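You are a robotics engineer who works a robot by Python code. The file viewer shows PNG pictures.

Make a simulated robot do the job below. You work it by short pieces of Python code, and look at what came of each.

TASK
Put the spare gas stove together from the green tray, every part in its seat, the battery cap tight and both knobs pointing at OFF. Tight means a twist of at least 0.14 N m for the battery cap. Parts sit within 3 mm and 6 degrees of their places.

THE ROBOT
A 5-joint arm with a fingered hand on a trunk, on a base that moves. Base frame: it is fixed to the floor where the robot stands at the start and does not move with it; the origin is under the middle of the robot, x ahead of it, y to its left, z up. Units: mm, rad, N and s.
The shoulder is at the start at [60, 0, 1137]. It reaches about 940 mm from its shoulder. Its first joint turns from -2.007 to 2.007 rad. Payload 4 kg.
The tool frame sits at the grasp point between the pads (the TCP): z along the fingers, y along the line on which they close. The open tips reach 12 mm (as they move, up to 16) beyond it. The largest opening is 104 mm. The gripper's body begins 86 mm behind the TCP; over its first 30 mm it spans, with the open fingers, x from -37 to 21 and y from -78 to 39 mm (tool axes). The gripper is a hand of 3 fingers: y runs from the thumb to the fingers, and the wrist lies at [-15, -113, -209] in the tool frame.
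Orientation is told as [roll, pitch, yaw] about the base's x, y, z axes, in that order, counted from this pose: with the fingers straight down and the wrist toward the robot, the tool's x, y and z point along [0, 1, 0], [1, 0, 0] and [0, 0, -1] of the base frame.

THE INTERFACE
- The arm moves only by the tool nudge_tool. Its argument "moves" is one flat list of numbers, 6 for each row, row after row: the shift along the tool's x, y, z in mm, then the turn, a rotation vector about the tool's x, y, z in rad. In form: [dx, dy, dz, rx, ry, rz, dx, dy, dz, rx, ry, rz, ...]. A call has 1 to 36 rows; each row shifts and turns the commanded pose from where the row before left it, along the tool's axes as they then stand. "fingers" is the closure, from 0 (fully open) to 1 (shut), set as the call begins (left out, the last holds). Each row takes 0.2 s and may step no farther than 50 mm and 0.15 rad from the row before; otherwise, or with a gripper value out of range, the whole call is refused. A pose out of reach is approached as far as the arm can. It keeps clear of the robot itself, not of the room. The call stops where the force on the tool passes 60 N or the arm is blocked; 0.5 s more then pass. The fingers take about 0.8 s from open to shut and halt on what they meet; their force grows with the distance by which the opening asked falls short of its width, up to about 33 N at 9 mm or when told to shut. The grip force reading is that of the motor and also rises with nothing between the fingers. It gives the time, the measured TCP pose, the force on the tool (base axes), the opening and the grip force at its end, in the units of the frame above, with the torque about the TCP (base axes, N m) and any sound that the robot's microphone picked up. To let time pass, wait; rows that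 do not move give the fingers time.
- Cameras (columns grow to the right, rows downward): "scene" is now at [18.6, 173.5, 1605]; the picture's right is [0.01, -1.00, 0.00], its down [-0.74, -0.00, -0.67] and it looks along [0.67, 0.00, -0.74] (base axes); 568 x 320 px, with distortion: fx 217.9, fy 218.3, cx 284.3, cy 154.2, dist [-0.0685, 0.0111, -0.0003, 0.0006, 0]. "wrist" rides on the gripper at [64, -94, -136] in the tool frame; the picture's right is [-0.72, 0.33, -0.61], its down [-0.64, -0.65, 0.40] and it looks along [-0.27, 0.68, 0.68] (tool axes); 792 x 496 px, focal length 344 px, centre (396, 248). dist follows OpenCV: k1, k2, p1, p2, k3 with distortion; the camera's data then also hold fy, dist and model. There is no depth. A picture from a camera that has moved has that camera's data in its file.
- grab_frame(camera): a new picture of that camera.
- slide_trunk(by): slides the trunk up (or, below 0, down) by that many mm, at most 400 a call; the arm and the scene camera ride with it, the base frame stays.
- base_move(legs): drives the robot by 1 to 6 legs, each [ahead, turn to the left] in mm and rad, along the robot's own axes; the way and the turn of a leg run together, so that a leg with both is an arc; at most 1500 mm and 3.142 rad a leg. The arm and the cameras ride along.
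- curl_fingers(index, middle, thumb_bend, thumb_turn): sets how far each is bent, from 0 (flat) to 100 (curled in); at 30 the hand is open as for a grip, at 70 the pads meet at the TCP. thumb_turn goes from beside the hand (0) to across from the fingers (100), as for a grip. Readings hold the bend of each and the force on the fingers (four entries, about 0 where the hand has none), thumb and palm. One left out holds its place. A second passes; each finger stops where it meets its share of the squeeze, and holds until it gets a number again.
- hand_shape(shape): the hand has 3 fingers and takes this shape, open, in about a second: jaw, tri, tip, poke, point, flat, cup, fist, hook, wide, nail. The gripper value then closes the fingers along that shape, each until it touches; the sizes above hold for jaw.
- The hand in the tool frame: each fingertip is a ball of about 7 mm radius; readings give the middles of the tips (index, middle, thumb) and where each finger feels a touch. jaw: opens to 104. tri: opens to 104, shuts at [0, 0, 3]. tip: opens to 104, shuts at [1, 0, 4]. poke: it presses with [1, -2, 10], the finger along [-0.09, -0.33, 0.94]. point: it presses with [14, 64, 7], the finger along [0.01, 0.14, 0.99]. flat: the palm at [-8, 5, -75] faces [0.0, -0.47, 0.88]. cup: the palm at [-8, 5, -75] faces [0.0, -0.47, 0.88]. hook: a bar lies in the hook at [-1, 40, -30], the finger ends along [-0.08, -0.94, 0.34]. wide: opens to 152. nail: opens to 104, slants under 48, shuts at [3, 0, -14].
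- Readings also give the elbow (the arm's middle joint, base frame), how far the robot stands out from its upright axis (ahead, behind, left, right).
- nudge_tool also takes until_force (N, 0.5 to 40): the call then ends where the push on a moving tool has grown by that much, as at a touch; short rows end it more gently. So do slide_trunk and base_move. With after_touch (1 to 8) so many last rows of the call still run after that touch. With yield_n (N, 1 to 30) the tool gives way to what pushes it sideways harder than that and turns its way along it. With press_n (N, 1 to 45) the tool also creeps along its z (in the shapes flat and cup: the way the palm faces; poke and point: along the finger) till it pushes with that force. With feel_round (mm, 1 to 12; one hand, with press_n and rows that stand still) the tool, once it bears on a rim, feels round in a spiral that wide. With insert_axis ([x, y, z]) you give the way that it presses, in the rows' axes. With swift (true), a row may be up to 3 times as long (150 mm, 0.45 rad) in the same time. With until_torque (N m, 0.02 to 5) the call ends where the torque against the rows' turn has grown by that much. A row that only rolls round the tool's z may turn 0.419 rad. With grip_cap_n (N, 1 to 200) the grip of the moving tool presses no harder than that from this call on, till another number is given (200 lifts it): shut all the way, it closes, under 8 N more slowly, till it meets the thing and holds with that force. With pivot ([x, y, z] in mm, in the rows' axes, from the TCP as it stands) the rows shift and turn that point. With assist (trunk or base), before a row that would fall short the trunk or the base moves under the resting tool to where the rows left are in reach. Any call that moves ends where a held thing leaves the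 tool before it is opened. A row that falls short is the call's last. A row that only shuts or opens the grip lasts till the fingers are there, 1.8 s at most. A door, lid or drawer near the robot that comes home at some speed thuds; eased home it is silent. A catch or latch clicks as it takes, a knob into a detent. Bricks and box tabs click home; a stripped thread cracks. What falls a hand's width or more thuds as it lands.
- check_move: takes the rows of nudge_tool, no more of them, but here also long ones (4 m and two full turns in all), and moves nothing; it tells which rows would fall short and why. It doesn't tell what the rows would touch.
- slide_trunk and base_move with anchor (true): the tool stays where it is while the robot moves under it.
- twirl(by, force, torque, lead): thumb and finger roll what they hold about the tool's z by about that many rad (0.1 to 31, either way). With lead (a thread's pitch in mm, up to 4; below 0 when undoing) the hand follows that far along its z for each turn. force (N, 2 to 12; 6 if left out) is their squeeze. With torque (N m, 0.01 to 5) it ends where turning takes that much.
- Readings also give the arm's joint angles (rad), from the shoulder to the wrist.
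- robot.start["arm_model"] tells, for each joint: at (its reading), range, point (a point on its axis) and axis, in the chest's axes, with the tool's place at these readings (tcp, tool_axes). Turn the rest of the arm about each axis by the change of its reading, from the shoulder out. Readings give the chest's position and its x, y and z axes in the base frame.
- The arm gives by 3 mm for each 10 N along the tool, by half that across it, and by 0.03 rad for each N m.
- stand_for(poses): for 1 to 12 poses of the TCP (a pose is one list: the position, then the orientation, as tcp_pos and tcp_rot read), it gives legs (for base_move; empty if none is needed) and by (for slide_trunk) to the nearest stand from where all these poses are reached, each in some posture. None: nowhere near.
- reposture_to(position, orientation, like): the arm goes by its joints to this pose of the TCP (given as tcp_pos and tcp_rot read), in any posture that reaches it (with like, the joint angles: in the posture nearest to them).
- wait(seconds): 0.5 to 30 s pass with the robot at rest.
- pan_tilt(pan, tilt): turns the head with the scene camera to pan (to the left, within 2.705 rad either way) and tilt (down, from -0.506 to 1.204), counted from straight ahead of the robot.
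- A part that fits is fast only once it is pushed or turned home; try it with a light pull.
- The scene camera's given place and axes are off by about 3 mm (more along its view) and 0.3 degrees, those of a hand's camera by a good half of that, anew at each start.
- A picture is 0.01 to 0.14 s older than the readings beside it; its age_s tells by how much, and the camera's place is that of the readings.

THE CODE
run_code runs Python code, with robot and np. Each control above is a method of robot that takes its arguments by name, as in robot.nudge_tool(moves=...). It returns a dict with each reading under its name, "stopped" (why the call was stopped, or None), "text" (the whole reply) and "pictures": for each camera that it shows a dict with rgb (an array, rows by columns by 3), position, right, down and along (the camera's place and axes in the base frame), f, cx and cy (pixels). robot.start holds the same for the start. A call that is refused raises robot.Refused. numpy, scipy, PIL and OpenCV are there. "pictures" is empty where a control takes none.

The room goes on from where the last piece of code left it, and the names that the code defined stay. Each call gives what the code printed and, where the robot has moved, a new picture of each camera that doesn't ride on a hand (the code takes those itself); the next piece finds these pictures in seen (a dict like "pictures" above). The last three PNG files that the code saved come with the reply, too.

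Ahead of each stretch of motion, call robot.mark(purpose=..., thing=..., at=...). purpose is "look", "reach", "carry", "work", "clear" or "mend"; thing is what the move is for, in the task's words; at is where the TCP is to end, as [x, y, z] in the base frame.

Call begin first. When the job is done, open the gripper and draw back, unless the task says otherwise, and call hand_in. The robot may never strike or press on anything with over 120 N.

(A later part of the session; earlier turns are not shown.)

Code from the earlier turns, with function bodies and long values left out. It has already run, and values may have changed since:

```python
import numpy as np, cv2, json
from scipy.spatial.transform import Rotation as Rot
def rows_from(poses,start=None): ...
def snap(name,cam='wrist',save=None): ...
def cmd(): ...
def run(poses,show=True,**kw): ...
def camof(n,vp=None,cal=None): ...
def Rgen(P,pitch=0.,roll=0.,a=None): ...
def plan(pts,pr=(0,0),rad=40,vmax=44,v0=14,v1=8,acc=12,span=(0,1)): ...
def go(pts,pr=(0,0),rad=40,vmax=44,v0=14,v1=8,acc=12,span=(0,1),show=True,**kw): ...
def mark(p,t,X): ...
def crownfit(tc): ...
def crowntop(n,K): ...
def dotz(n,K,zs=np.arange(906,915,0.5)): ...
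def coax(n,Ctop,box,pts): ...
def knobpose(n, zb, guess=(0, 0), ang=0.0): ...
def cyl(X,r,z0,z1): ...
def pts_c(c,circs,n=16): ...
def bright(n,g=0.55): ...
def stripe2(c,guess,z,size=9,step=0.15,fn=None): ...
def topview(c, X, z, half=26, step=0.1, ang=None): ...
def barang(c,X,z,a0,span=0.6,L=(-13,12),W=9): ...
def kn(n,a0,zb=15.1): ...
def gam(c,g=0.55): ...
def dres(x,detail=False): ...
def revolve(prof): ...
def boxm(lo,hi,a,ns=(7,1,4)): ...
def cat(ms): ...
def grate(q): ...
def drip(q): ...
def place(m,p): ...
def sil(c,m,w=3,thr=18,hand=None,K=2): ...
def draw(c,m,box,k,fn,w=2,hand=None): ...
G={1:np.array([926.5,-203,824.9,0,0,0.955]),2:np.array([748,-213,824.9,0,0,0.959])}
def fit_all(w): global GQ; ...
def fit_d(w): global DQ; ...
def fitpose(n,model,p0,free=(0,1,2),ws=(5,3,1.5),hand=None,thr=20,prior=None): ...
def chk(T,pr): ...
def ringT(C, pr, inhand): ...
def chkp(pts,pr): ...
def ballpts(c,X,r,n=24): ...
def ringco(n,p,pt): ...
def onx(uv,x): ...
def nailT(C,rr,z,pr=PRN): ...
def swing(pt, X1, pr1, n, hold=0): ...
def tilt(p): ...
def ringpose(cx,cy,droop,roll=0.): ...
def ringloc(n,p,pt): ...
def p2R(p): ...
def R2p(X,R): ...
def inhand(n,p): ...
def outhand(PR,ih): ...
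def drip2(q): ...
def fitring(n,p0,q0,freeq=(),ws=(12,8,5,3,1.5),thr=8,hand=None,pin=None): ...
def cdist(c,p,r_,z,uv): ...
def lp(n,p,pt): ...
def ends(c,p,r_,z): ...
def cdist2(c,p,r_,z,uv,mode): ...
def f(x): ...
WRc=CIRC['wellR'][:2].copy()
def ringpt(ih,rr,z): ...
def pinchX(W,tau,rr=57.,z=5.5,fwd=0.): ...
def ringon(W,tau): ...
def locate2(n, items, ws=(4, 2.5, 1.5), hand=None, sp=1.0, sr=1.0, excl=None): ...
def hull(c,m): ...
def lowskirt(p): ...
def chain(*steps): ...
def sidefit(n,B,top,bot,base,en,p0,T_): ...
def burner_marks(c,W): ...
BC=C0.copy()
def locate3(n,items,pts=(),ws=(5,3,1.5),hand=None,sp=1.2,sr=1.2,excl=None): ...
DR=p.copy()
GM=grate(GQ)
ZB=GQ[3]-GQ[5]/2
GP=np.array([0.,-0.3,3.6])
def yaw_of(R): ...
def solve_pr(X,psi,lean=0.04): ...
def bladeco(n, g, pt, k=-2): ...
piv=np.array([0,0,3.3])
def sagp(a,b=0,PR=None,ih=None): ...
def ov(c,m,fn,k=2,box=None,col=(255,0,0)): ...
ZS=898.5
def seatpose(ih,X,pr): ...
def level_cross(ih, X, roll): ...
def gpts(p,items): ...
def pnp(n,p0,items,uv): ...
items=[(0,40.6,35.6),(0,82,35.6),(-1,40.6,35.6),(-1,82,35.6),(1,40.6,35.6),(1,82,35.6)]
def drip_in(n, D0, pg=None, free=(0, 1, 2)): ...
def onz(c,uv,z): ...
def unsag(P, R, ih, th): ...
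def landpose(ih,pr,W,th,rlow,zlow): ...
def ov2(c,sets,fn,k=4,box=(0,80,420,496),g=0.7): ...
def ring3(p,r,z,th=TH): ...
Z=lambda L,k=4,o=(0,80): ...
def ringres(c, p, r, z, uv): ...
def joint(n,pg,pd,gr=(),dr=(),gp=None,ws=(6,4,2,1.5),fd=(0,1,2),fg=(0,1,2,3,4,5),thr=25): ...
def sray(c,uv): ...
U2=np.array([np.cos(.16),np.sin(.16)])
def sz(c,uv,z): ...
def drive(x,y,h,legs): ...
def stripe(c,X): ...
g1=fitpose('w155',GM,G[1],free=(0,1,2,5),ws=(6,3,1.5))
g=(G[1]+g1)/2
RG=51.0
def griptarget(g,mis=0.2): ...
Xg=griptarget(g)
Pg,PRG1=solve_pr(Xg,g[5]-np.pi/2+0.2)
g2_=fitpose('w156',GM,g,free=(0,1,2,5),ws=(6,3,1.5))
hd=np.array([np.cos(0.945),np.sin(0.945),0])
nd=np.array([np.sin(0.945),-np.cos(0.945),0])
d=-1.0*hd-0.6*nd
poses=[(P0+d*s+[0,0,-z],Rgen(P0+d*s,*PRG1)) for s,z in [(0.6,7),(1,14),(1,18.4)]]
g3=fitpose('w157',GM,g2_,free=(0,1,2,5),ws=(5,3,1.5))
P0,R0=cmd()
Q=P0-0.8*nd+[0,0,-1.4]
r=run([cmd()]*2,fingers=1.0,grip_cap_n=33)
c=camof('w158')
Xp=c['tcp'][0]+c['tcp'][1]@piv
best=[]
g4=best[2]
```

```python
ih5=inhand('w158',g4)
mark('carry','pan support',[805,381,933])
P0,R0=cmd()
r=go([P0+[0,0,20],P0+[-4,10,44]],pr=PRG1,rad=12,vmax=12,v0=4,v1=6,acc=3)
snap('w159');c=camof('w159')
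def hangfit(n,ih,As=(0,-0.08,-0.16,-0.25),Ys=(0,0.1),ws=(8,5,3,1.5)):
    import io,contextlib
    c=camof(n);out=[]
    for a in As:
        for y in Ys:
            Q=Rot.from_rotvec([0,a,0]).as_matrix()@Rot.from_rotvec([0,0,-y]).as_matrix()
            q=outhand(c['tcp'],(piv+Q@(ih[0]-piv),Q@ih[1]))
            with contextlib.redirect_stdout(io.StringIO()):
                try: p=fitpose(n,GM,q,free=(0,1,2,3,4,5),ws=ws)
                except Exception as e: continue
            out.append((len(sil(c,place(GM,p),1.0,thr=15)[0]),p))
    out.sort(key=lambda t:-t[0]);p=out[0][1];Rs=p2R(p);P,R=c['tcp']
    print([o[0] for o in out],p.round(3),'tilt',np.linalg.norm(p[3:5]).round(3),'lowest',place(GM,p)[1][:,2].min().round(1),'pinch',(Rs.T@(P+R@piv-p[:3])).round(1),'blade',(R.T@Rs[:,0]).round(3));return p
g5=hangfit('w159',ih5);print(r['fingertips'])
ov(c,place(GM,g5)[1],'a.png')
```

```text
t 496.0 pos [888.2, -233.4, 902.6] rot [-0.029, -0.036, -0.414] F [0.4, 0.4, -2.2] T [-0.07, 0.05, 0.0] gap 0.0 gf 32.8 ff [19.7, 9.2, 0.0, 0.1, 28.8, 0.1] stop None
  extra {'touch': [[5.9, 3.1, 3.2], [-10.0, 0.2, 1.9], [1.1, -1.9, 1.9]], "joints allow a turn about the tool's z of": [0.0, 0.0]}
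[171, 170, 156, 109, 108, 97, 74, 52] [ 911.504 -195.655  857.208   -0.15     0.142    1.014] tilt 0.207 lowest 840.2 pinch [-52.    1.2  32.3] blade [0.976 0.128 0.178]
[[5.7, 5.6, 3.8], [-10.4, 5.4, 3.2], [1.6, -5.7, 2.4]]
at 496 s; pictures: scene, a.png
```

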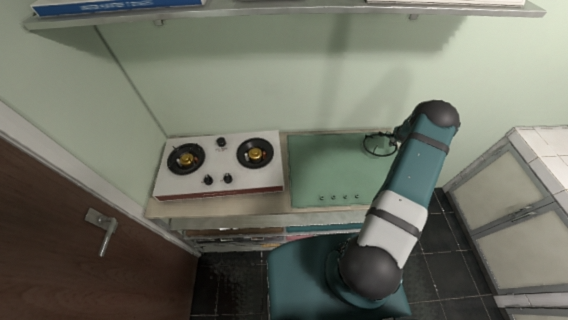

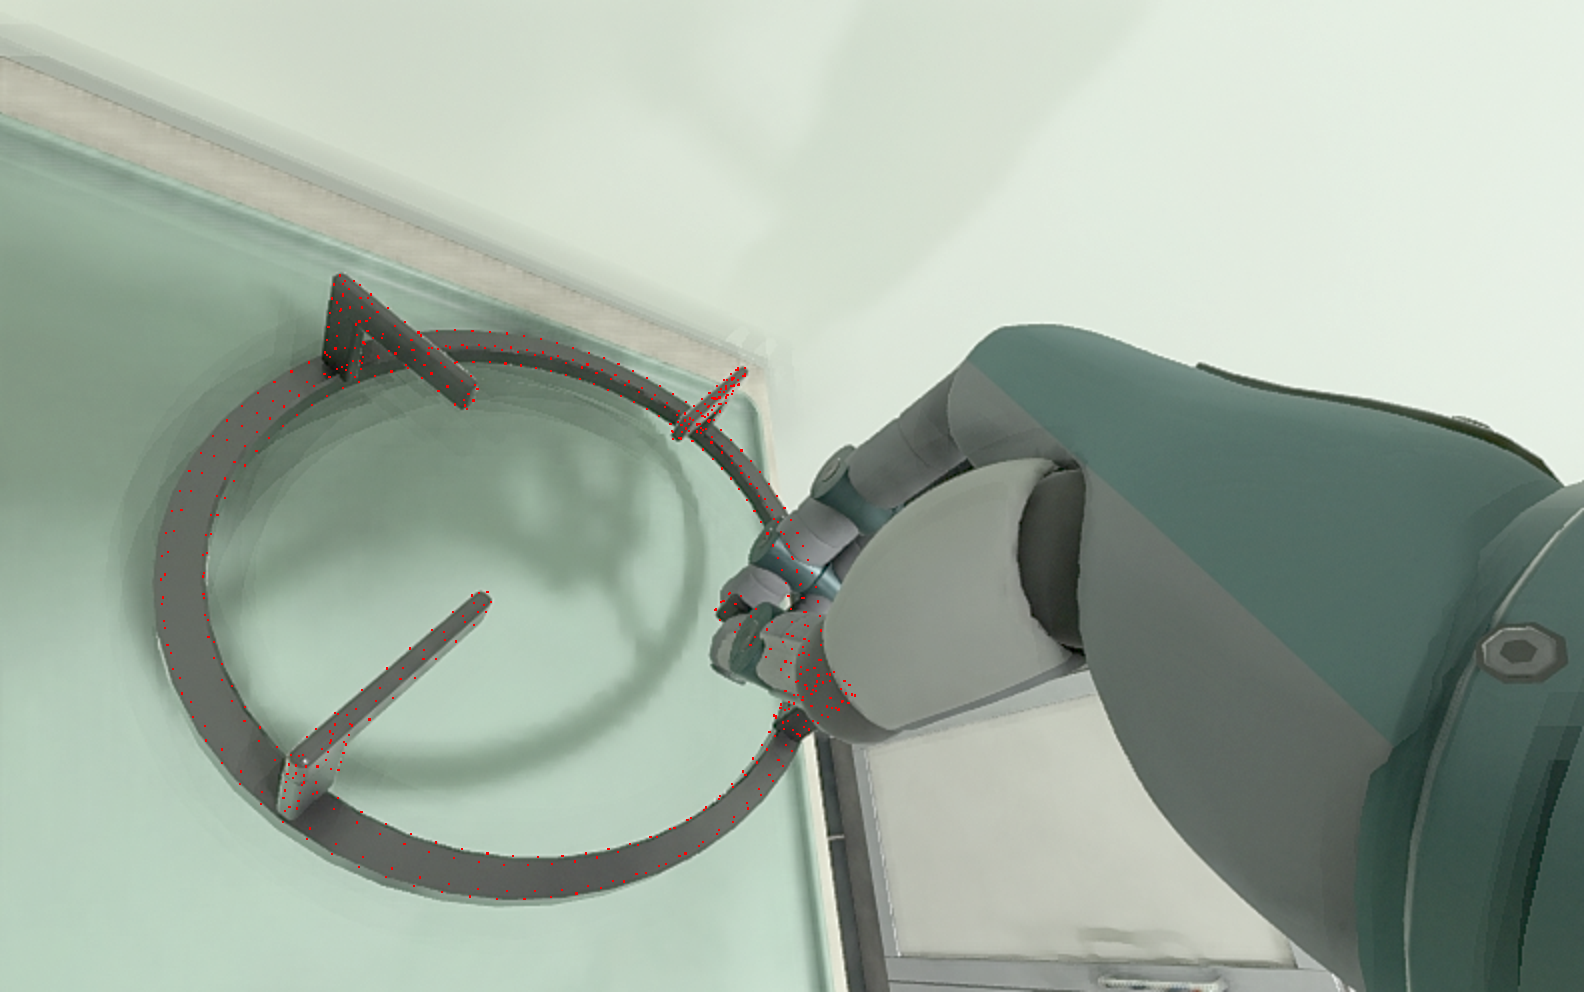

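```python
ih6=inhand('w159',g5)
for roll in (-0.45,-0.55,-0.65):
    pr=level_cross(ih6,np.r_[WRc[:2],ZS+40],roll);P,R,q,h=landpose(ih6,pr,WRc,None,79,898.5);P_,R_,q_,h_=landpose(ih6,pr,WRc,0.0,82.9,898.5)
    print(np.round(pr,3),P.round(0),'tilt',np.linalg.norm(q[3:5]).round(3),'| level',P_.round(0),'prong',(q_[5]%(np.pi/2)).round(3),'xup',R_[2,0].round(2),'yup',R_[2,1].round(2))
PR3=level_cross(ih6,np.r_[WRc[:2],ZS+40],-0.55)
Ph=landpose(ih6,PR3,WRc,None,79,898.5+27)[0]
pts=[[870,-150,965],[835,80,1030],[Ph[0]+6,Ph[1]-70,1040],Ph]
poses=plan(pts,pr=PR3,rad=70,vmax=36,v0=10,v1=6,acc=6)
Qs=Rot.from_rotvec([0,-0.1,0]).as_matrix();ihw=(piv+Qs@(ih6[0]-piv),Qs@ih6[1])
for Q,R in poses:
    E=place(GM,outhand((Q,R),ihw))[1];lo=E[E[:,2].argmin()];print(Q.round(0),lo.round(0),'umax',(E[:,:2]@U2).max().round(0))
print(robot.check_move(moves=rows_from(poses,cmd()))['text'])
```

```text
[-0.089 -0.45 ] [780. 393. 991.] tilt 0.467 | level [796. 374. 934.] prong 0.747 xup -0.29 yup 0.04
[-0.105 -0.55 ] [776. 399. 998.] tilt 0.536 | level [799. 377. 934.] prong 0.829 xup -0.36 yup 0.02
[-0.126 -0.65 ] [ 771.  404. 1005.] tilt 0.609 | level [802. 380. 934.] prong 0.91 xup -0.42 yup 0.01
[ 888. -226.  908.] [ 954. -128.  832.] umax 949.0
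[ 885. -214.  917.] [ 948. -115.  840.] umax 947.0
[ 881. -198.  929.] [935. -95. 851.] umax 945.0
[ 876. -176.  944.] [925. -72. 864.] umax 942.0
[ 871. -148.  960.] [914. -43. 878.] umax 939.0
[ 865. -117.  973.] [901. -10. 890.] umax 936.0
[860. -85. 983.] [889.  23. 899.] umax 934.0
[855. -52. 993.] [876.  56. 906.] umax 932.0
[ 850.  -20. 1002.] [864.  89. 914.] umax 930.0
[ 845.   13. 1011.] [851. 121. 922.] umax 928.0
[ 840.   46. 1019.] [838. 153. 929.] umax 926.0
[ 834.   79. 1026.] [824. 185. 934.] umax 923.0
[ 828.  113. 1030.] [810. 216. 936.] umax 919.0
[ 821.  146. 1033.] [791. 245. 937.] umax 915.0
[ 814.  180. 1034.] [777. 274. 937.] umax 911.0
[ 807.  213. 1035.] [763. 304. 937.] umax 907.0
[ 800.  247. 1037.] [750. 332. 937.] umax 903.0
[ 793.  281. 1038.] [737. 361. 937.] umax 899.0
[ 786.  314. 1038.] [726. 389. 935.] umax 896.0
[ 782.  343. 1036.] [718. 412. 932.] umax 894.0
[ 779.  365. 1032.] [713. 430. 927.] umax 894.0
[ 778.  382. 1029.] [713. 447. 922.] umax 894.0
[ 777.  393. 1026.] [711. 455. 919.] umax 894.0
[ 776.  399. 1025.] [711. 457. 916.] umax 894.0
every row is in reach
fingertips at the last pose, as now bent (base frame): [[776.0, 406.0, 1019.0], [789.0, 397.0, 1026.0], [773.0, 394.0, 1023.0]]
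at 496 s; pictures: scene
```

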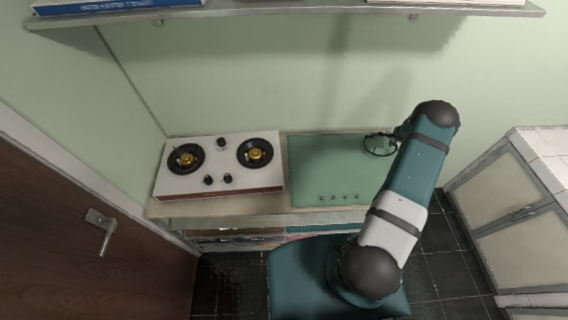

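```python
PR3=level_cross(ih6,np.r_[WRc[:2],ZS+40],-0.58)
Ph=landpose(ih6,PR3,WRc,None,79,898.5+27)[0]
r=go([[870,-150,967],[835,80,1032],[Ph[0]+6,Ph[1]-70,1042],Ph],pr=PR3,rad=70,vmax=36,v0=10,v1=6,acc=6)
snap('w160');c=camof('w160')
g6=hangfit('w160',ih6,As=(0,-0.06,-0.12,-0.2),Ys=(0,0.06,0.12,0.2));print(r['fingertips'])
ov(c,place(GM,g6)[1],'a.png')
```

```text
t 501.3 pos [776.2, 400.7, 1029.4] rot [-0.385, -0.02, 1.07] F [0.4, -0.5, -1.7] T [-0.05, -0.03, 0.01] gap 0.0 gf 32.7 ff [19.9, 10.4, 0.1, 0.0, 30.2, 0.0] stop None
  extra {'touch': [[5.8, 3.0, 3.2], [-11.1, 1.2, 2.7], [0.2, -2.0, 1.6]], "joints allow a turn about the tool's z of": [0.0, 0.0]}
[152, 151, 151, 142, 110, 88, 80, 70, 68, 64, 54, 51, 48, 48, 42, 29] [752.892 412.407 972.627  -0.39   -0.401   2.56 ] tilt 0.559 lowest 928.7 pinch [-51.2   1.5  31.7] blade [0.986 0.03  0.163]
[[5.7, 5.6, 3.8], [-11.5, 6.7, 4.0], [0.0, -6.6, 1.9]]
at 501 s; pictures: scene, a.png
```

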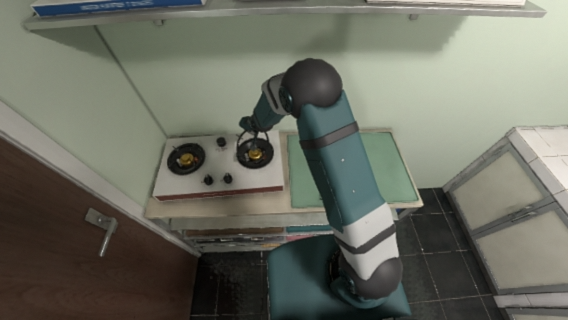

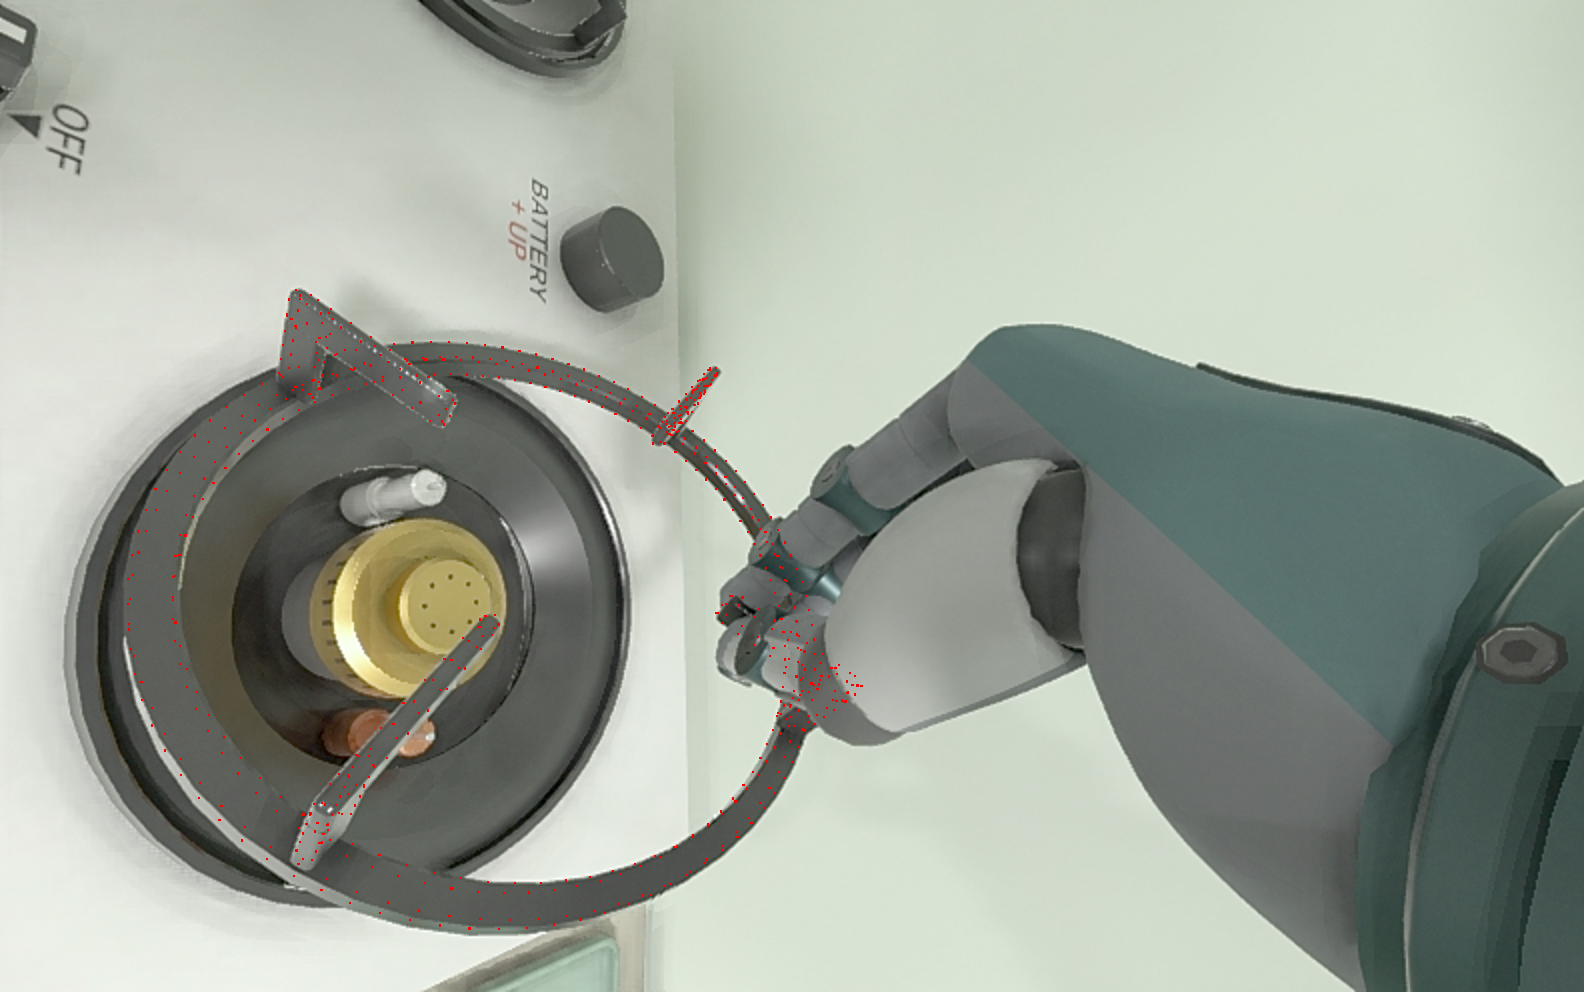

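```python
g6b,D=joint('w160',g6,DR,ws=(6,4,2,1.5))
print('drip minus stored',(D-DR)[:3].round(2),'true-cmd',(c['tcp'][0]-(D-DR)[:3]-cmd()[0]).round(1))
ov2(c,[(ring3(g6b,82.9,7.4),'red'),(ring3(D,88.2,20.6),'lime'),(ring3(D,52.1,0.8),'yellow'),(np.array([np.r_[WRc[:2],912]+(D-DR)[:3],np.r_[BC[:2],921]+(D-DR)[:3]]),'cyan')],'b.png',g=0.8,box=(0,80,420,496))
ih7=inhand('w160',g6b)
for roll in (-0.5,-0.54,-0.58):
    pr=level_cross(ih7,np.r_[WRc[:2],ZS+40],roll);P,R,q,h=landpose(ih7,pr,WRc,None,79,898.5);P_,R_,q_,h_=landpose(ih7,pr,WRc,0.0,82.9,898.5)
    print(np.round(pr,3),P.round(0),'tilt',np.linalg.norm(q[3:5]).round(3),'| level',P_.round(0),'prong',(q_[5]%(np.pi/2)).round(3),'xup',R_[2,0].round(2),'yup',R_[2,1].round(2))
print(PR3,ih7[1].round(3),ih6[1].round(3))
```

```text
w160 support [752.197 411.742 973.441  -0.389  -0.401   2.557] drip [765.116 411.705 883.061   0.      0.      0.   ] n 119 79 res 0.14
drip minus stored [ 0.05  0.67 -0.02] true-cmd [ 1.  -0.2  2.1]
[-0.194 -0.5  ] [778. 399. 995.] tilt 0.523 | level [799. 379. 933.] prong 0.849 xup -0.36 yup 0.12
[-0.204 -0.54 ] [776. 401. 998.] tilt 0.555 | level [800. 380. 933.] prong 0.879 xup -0.39 yup 0.12
[-0.214 -0.58 ] [ 774.  403. 1001.] tilt 0.586 | level [801. 381. 932.] prong 0.908 xup -0.42 yup 0.11
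(np.float64(-0.11068233853727678), -0.58) [[ 0.986  0.059  0.157]
 [ 0.034 -0.987  0.158]
 [ 0.164 -0.151 -0.975]] [[ 0.976  0.145  0.165]
 [ 0.128 -0.986  0.105]
 [ 0.178 -0.081 -0.981]]
at 501 s; pictures: b.png
```

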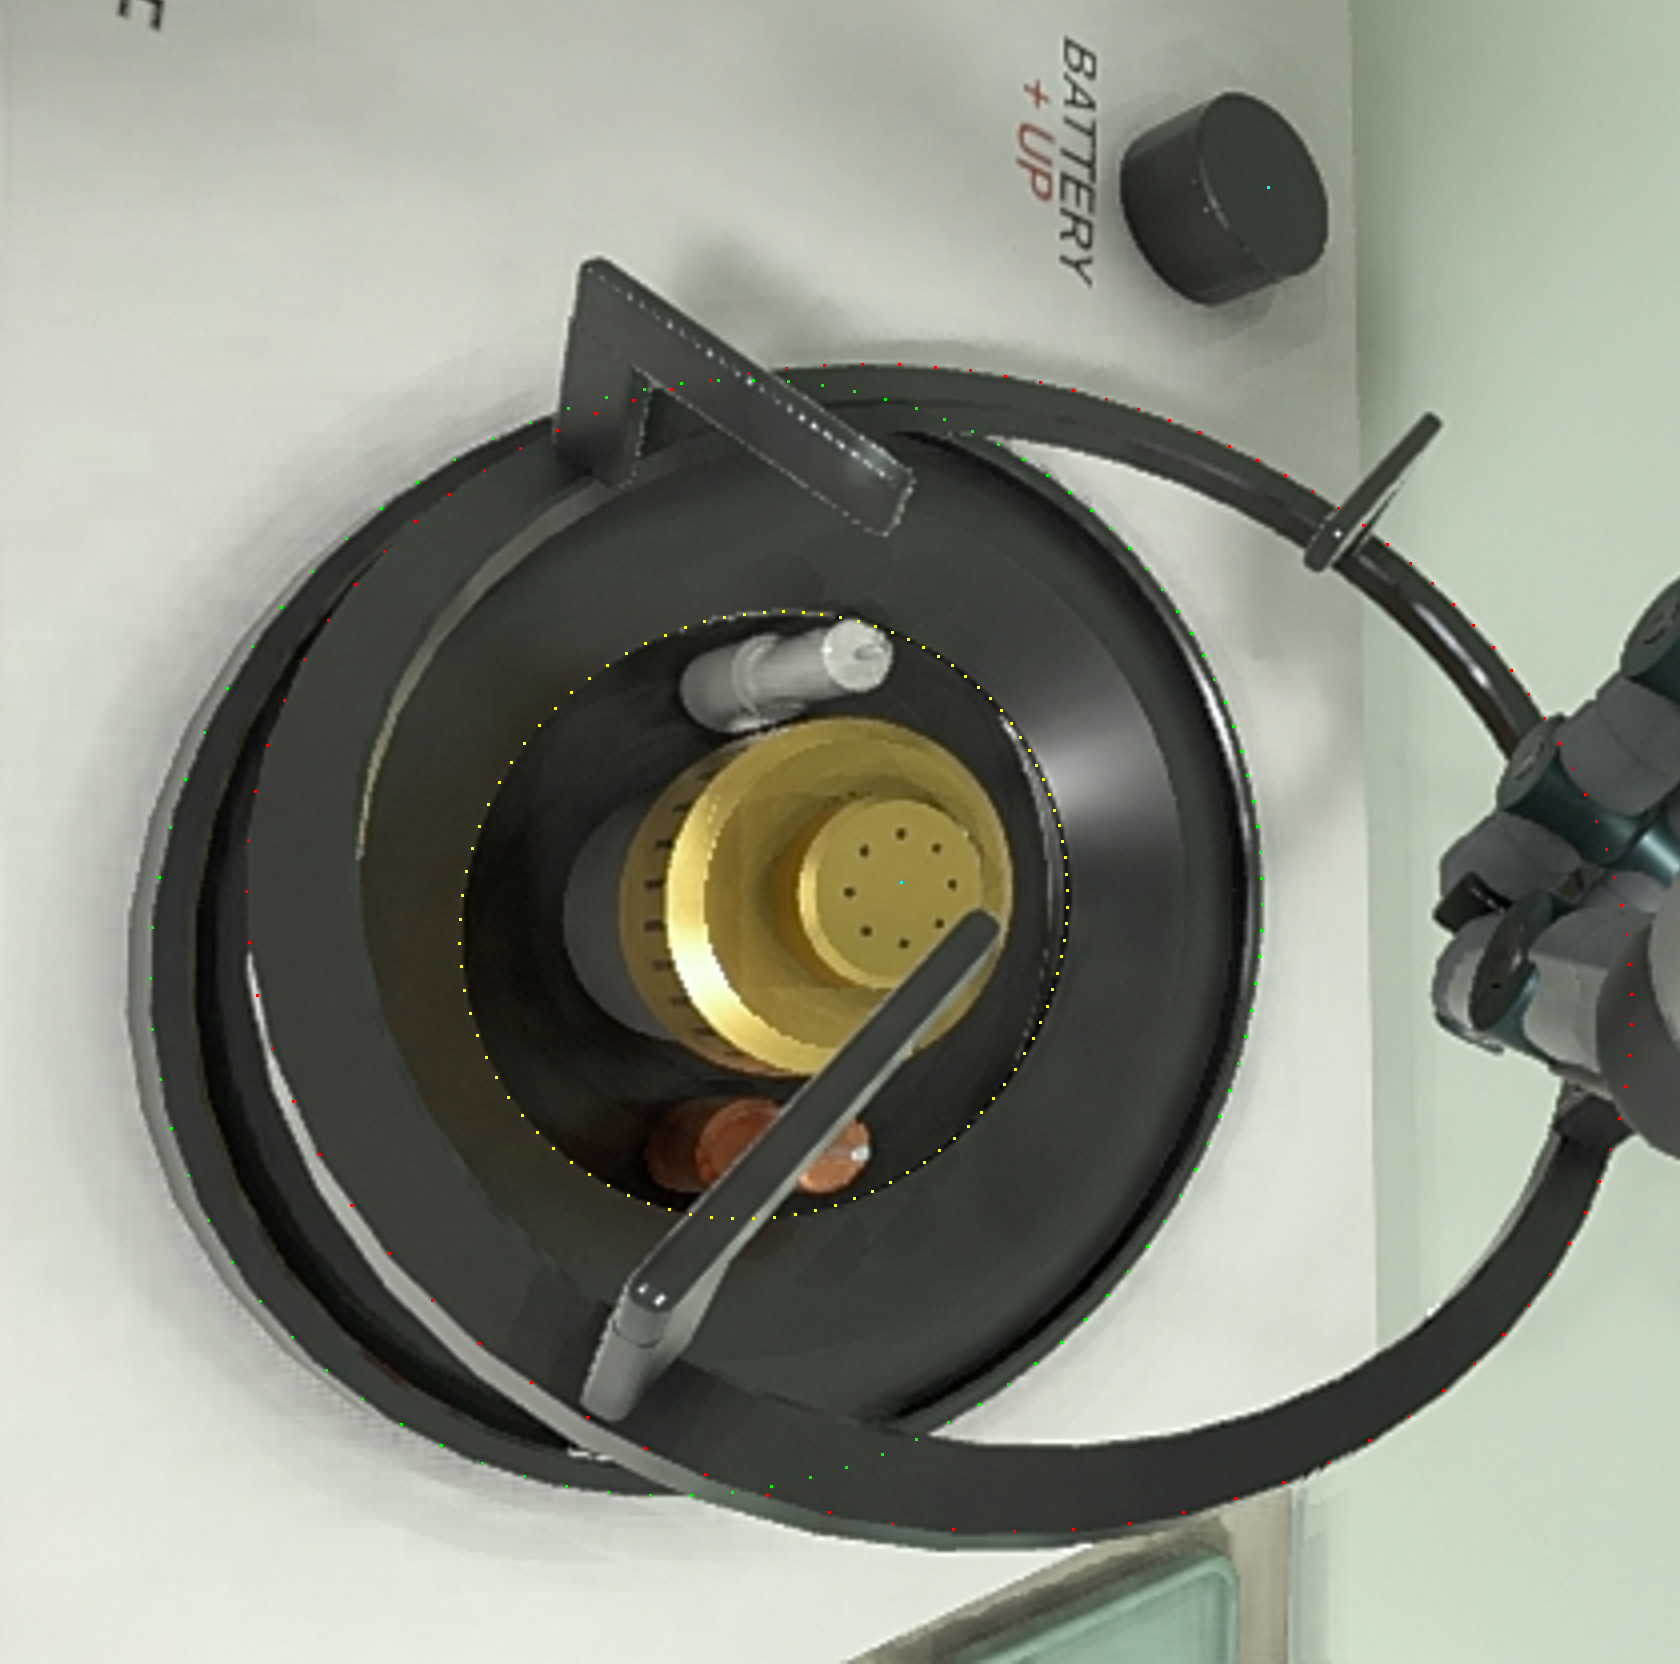

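```python
PR4=(-0.15,-0.58);P0,R0=cmd()
path=[(None,75,904),(None,75,898.5),(0.51,75.7,898.3),(0.43,76.7,898.3),(0.35,77.7,898.3),(0.27,78.7,898.3),(0.2,79.6,898.3),(0.145,80.3,898.3),(0.11,80.6,898.3)]
e=np.array([1,-0.2,1.6]);poses=[]
for th,rl,zl in path:
    P,R,q,h=landpose(ih7,PR4,WRc,th,rl,zl);print(P.round(1),q.round(3),h.round(2));poses.append((P-e,Rgen(P-e,*PR4)))
pre=[]
for s,sz_ in [(0.5,0.3),(0.9,0.68)]:
    Pm=P0+(poses[0][0]-P0)*[s,s,sz_];prm=np.array(PR3)+(np.array(PR4)-PR3)*s;pre.append((Pm,Rgen(Pm,*prm)))
r=run(pre+poses)
snap('w161');c=camof('w161')
p0=unsag(*c['tcp'],ih7,0.11)[0];print(p0.round(3),r['fingertips'])
ov2(c,[(ring3(p0,82.9,7.4),'red'),(ring3(p0,75.8,7.4),'red'),(ring3(DR,88.2,20.6),'lime'),(ring3(DR,52.1,0.8),'yellow'),(gpts(p0,items),'cyan')],'b.png',g=0.8,box=(0,80,420,496))
```

```text
[ 780.8  403.  1005. ] [758.623 415.346 948.596  -0.37   -0.431   2.545] [-0.76  0.65  0.  ]
[780.8 403.  999.5] [758.623 415.346 943.096  -0.37   -0.431   2.545] [-0.76  0.65  0.  ]
[784.3 399.7 993.6] [759.982 414.215 938.77   -0.335  -0.385   2.537] [-0.75  0.66  0.  ]
[788.7 395.5 985.2] [761.501 412.91  932.859  -0.285  -0.322   2.528] [-0.75  0.66  0.  ]
[792.6 391.7 976.3] [762.638 411.899 926.726  -0.235  -0.26    2.519] [-0.74  0.67  0.  ]
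[795.8 388.3 966.9] [763.391 411.208 920.412  -0.182  -0.199   2.512] [-0.74  0.68  0.  ]
[798.2 385.8 958.3] [763.717 410.896 914.77   -0.136  -0.147   2.506] [-0.73  0.68  0.  ]
[799.7 384.2 951.3] [763.774 410.836 910.278  -0.099  -0.106   2.503] [-0.73  0.68  0.  ]
[800.7 383.2 946.8] [763.821 410.786 907.401  -0.075  -0.08    2.501] [-0.73  0.68  0.  ]
t 504.5 pos [800.6, 384.4, 944.1] rot [-0.4, -0.055, 1.022] F [-0.6, 0.6, -0.8] T [0.1, 0.09, -0.02] gap 0.0 gf 33.0 ff [20.5, 10.1, 0.0, 0.1, 30.0, 0.1] stop None
  extra {'touch': [[6.4, 1.9, 2.5], [-7.4, 1.1, 2.9], [0.0, -1.4, 1.7]], "joints allow a turn about the tool's z of": [0.0, 0.0]}
[763.827 412.145 904.682  -0.076  -0.08    2.497] [[6.0, 5.1, 4.3], [-8.7, 6.1, 3.7], [0.0, -6.5, 1.5]]
at 505 s; pictures: scene, b.png
```

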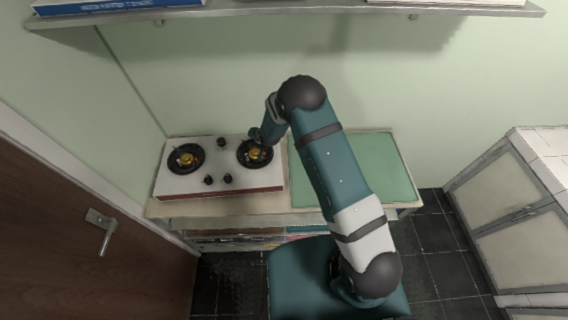

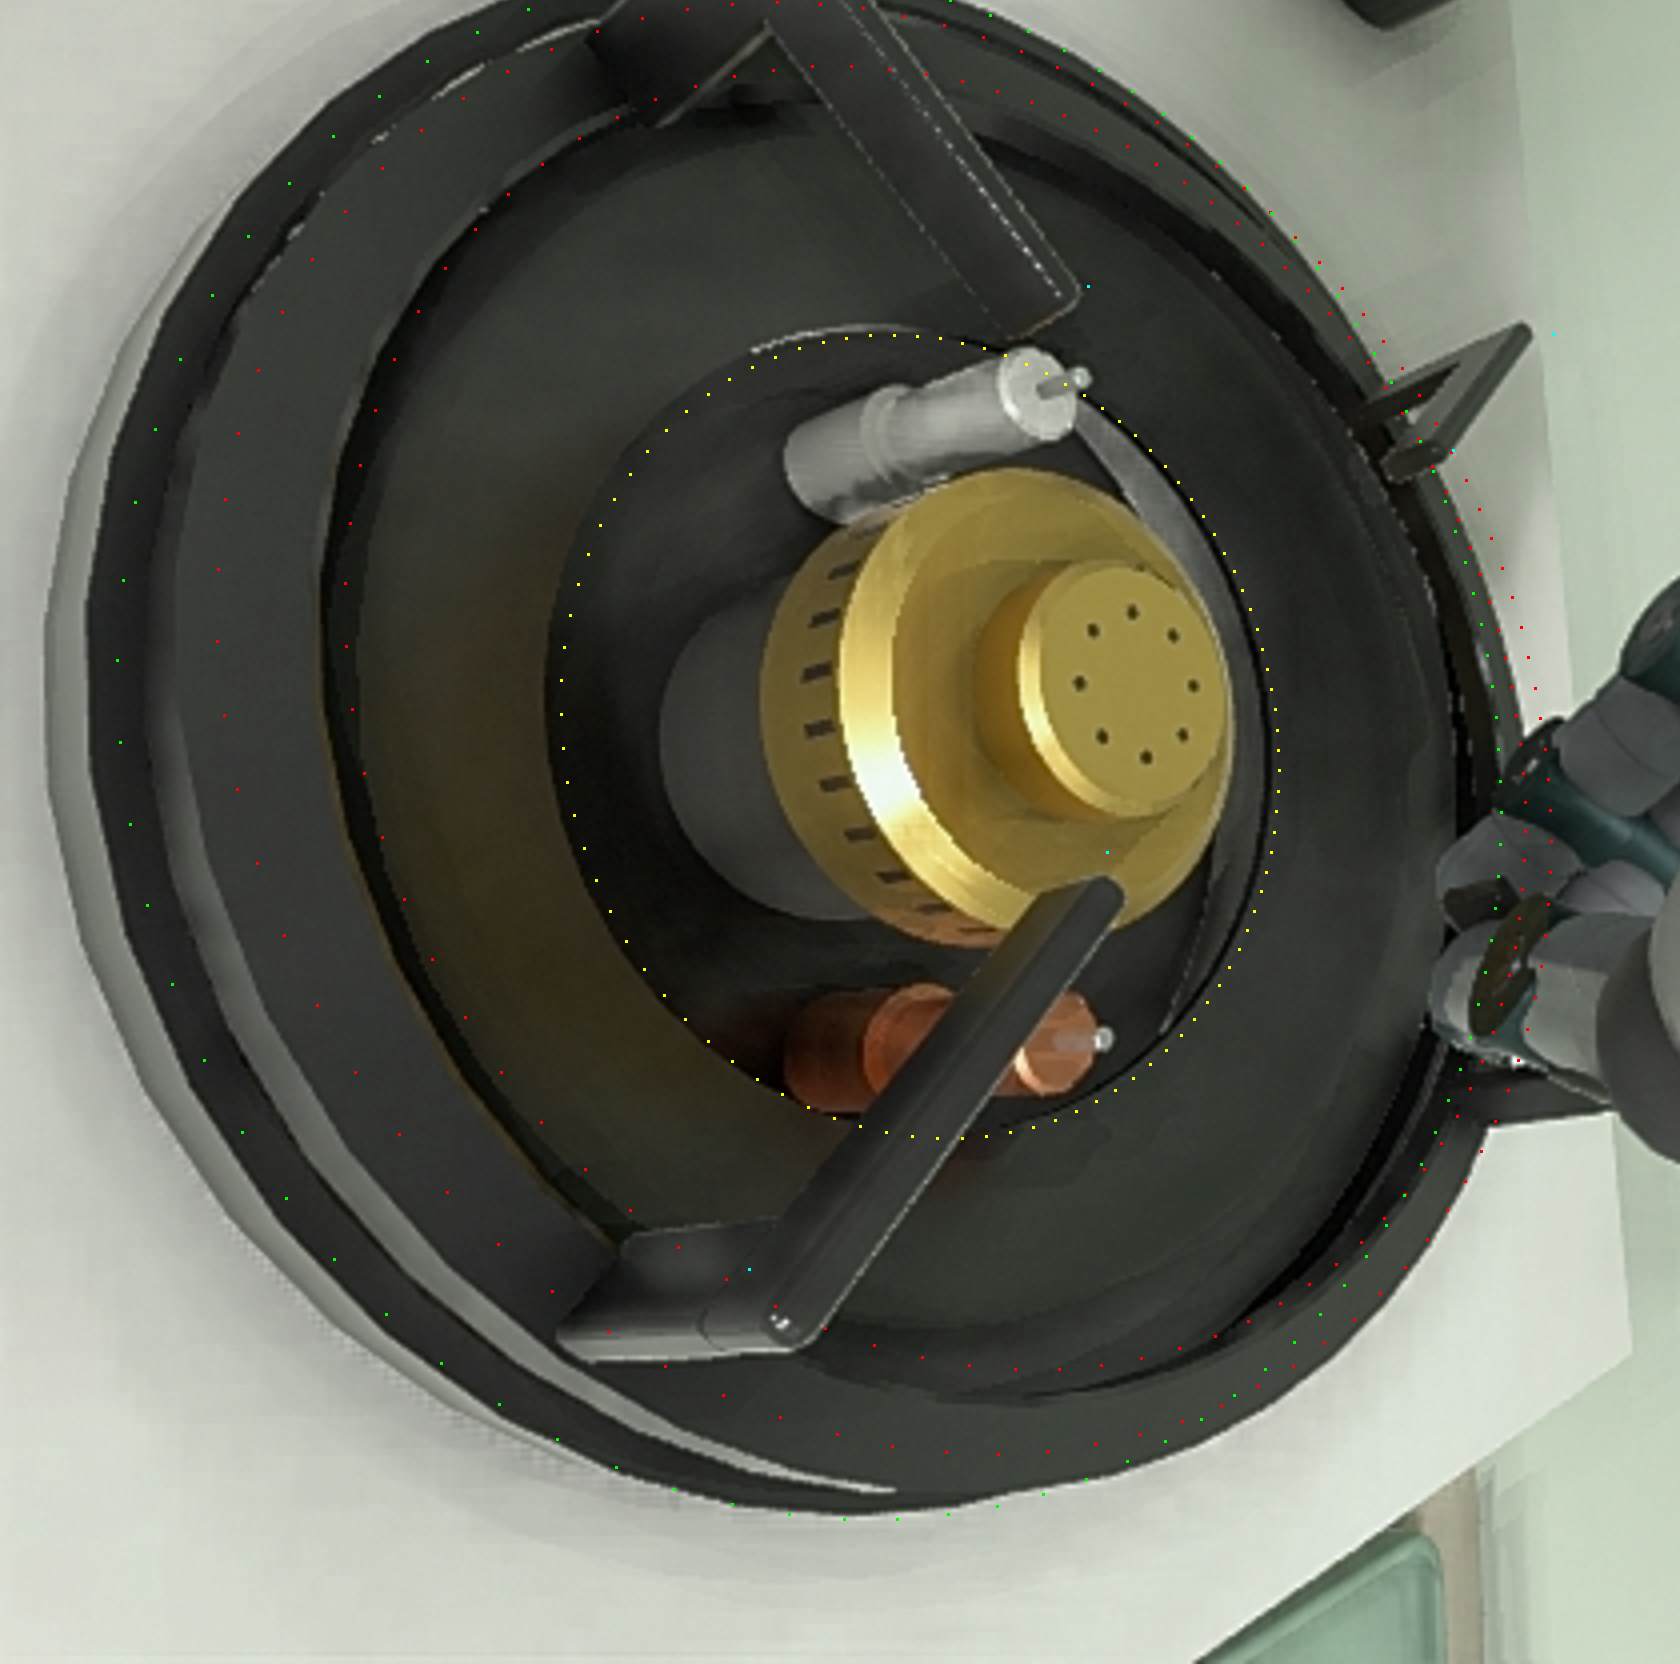

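```python
it2=[(0,40.6,35.6),(-1,40.6,35.6),(-1,82,35.6),(1,40.6,35.6),(1,82,35.6)]
uv=Z([(1070,293),(1438,453),(1524,329),(1110,887),(780,1323)])
p1=pnp('w161',p0,it2,uv)
ri_pts=Z([(620,108),(540,147),(470,207),(405,290),(355,390),(326,490),(314,600),(318,720),(343,850),(390,965),(455,1080),(525,1170),(590,1236),(940,1400),(1040,1402),(1130,1390),(1230,1350),(1320,1275),(1390,1175),(1000,112),(1100,165),(1200,237)])
ro_pts=Z([(520,55),(440,100),(330,195),(255,300),(200,430),(177,570),(185,740),(225,890),(300,1040),(385,1175),(480,1280),(700,1422),(800,1468),(890,1488)])
do_pts=Z([(500,0),(420,40),(330,105),(245,195),(170,320),(110,480),(88,620),(92,780),(130,940),(200,1085),(280,1210),(380,1325),(490,1415),(640,1480),(760,1507),(860,1514),(970,1500),(980,5),(1080,57),(1170,120)])
dh_pts=Z([(880,325),(810,332),(755,350),(680,398),(610,475),(565,570),(545,680),(553,790),(590,900),(650,995),(730,1067),(810,1110),(1060,1112),(1160,1040),(1235,940),(1265,840),(1271,740),(1255,620),(1205,515),(1130,428)])
pg,pd=joint('w161',p1,DR,gr=[(75.8,7.4,ri_pts),(82.3,7.4,ro_pts)],dr=[(88.2,20.6,do_pts),(52.1,0.8,dh_pts)],gp=(it2,uv),ws=(4,3,2,1.5),fd=(0,1,2,3,4))
holes=Z([(1132,612),(1173,635),(1193,685),(1182,734),(1146,757),(1102,736),(1079,682),(1093,630)])
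cc=np.mean([onz(c,u,912+pd[2]-883.7-0.8) for u in holes],0);print('cap',cc.round(1),'drip-cap',(pd[:2]-cc[:2]).round(1))
ih8=inhand('w161',pg);ql=unsag(*c['tcp'],ih8,0.0)[0];print('levelled about the pinch',ql.round(3),'lowest now',place(GM,pg)[1][:,2].min().round(1)-pd[2])
ov2(c,[(ring3(pg,82.9,7.4),'red'),(ring3(pg,75.8,7.4),'red'),(ring3(pd,88.2,20.6),'lime'),(ring3(pd,84.5,20.6),'lime'),(ring3(pd,52.1,0.8),'yellow'),(gpts(pg,items),'cyan')],'b.png',g=0.8,box=(0,40,420,480))
```

```text
pnp [761.567 410.224 904.165  -0.083  -0.044   2.535] [ 0.7  1.3 -1.2 -0.4  0.4 -0.2  0.6 -1.8 -0.5  0.8]
w161 support [761.421 409.347 905.064  -0.088  -0.05    2.536] drip [763.584 411.596 882.288  -0.001  -0.003   0.   ] n 57 59 res 0.21
cap [763.6 412.  909.8] drip-cap [-0.1 -0.4]
levelled about the pinch [759.741 412.336 909.499  -0.     -0.      2.536] lowest now 14.41179767952417
at 505 s; pictures: b.png
```

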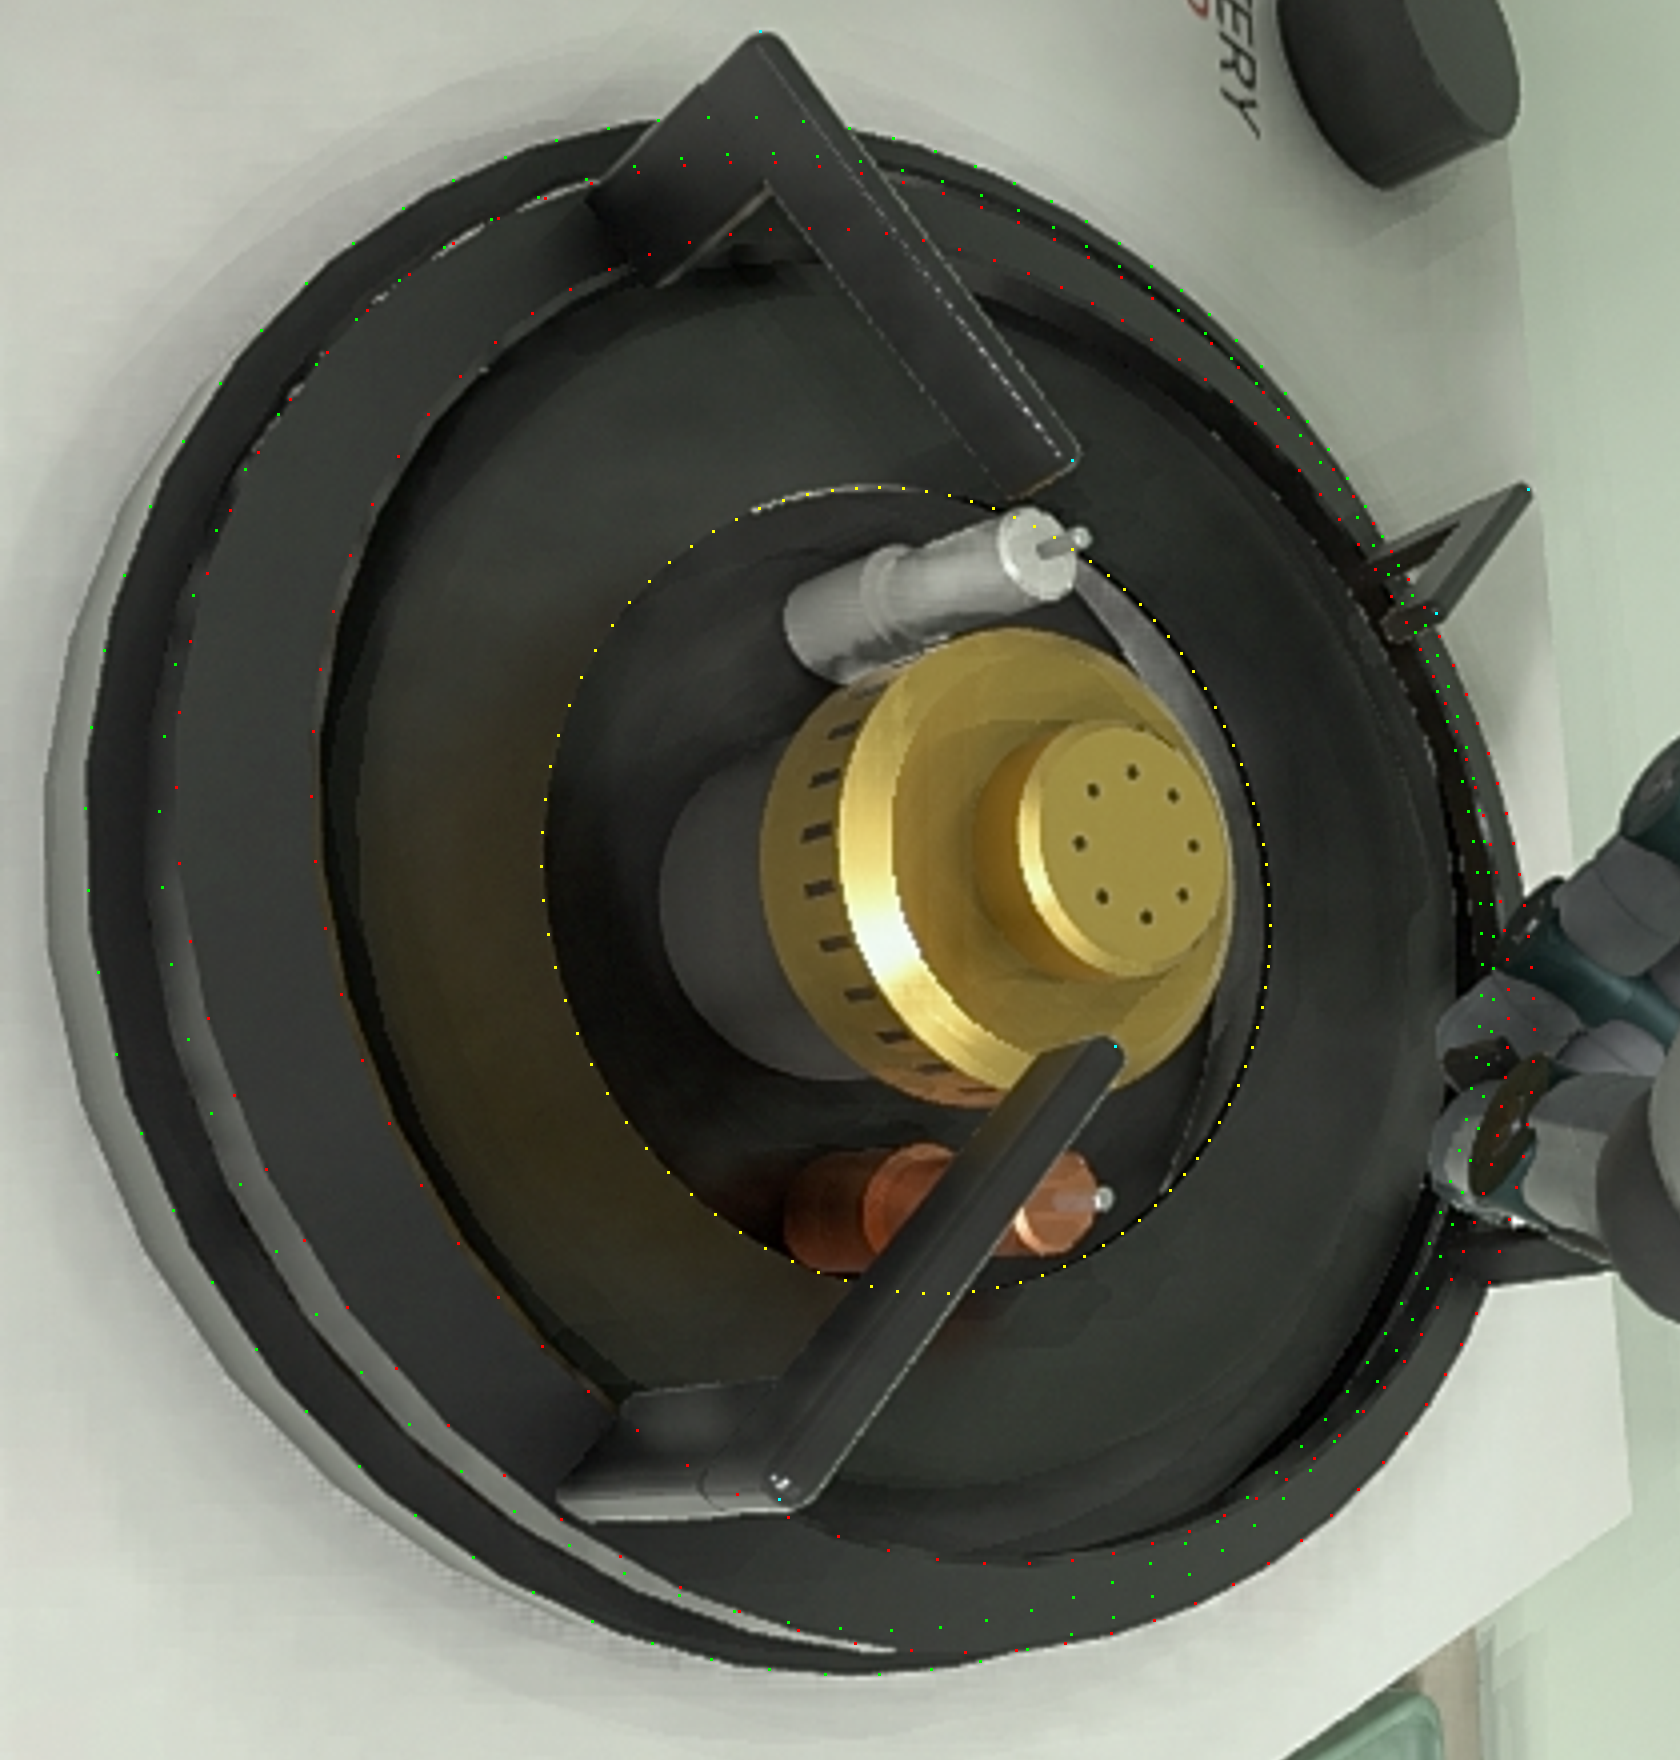

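```python
P0,R0=cmd()
poses=[(P0+d,Rgen(P0+d,*PR4)) for d in np.array([[2.6,-0.2,-2.5],[3.3,-0.4,-6],[3.3,-0.5,-10],[3.2,-0.5,-13],[3.2,-0.5,-14.5]])]
r=run(poses,until_force=4)
snap('w162');c=camof('w162')
p0=unsag(*c['tcp'],ih8,0.0)[0];print(p0)
pgR,pdR=joint('w162',p0,np.r_[pd[:3],0,0,0],ws=(5,3,1.5),fg=(0,1,2,3,4,5))
ov2(c,[(ring3(pgR,82.9,7.4),'red'),(ring3(pgR,75.8,7.4),'red'),(ring3(pdR,88.2,20.6),'lime'),(ring3(pdR,52.1,0.8),'yellow'),(gpts(pgR,items),'cyan')],'b.png',g=0.8,box=(0,20,420,480))
```

```text
t 506.1 pos [803.5, 384.4, 933.4] rot [-0.401, -0.055, 1.022] F [-0.8, 0.4, 0.1] T [0.08, 0.07, -0.01] gap 0.0 gf 33.1 ff [19.9, 10.1, 0.0, 0.0, 29.9, 0.1] stop stopped in row 5: the force on the tool changed by as much as was asked; the commanded pose now lies on the row's line, as far along as the tool got
  extra {'touch': [[6.8, 1.3, 2.6], [-9.8, 0.8, 3.5], [-0.6, -2.9, 2.2]], "joints allow a turn about the tool's z of": [0.0, 0.0], 'stopped in row 5': "the force on the tool changed by as much as was asked; the commanded pose now lies on the row's line, as far along as the tool got"}
[762.646 412.338 898.8    -0.      0.      2.536]
w162 support [762.862 414.458 900.283  -0.035   0.014   2.533] drip [762.574 411.128 882.701   0.      0.      0.   ] n 48 61 res 0.16
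at 506 s; pictures: scene, b.png
```

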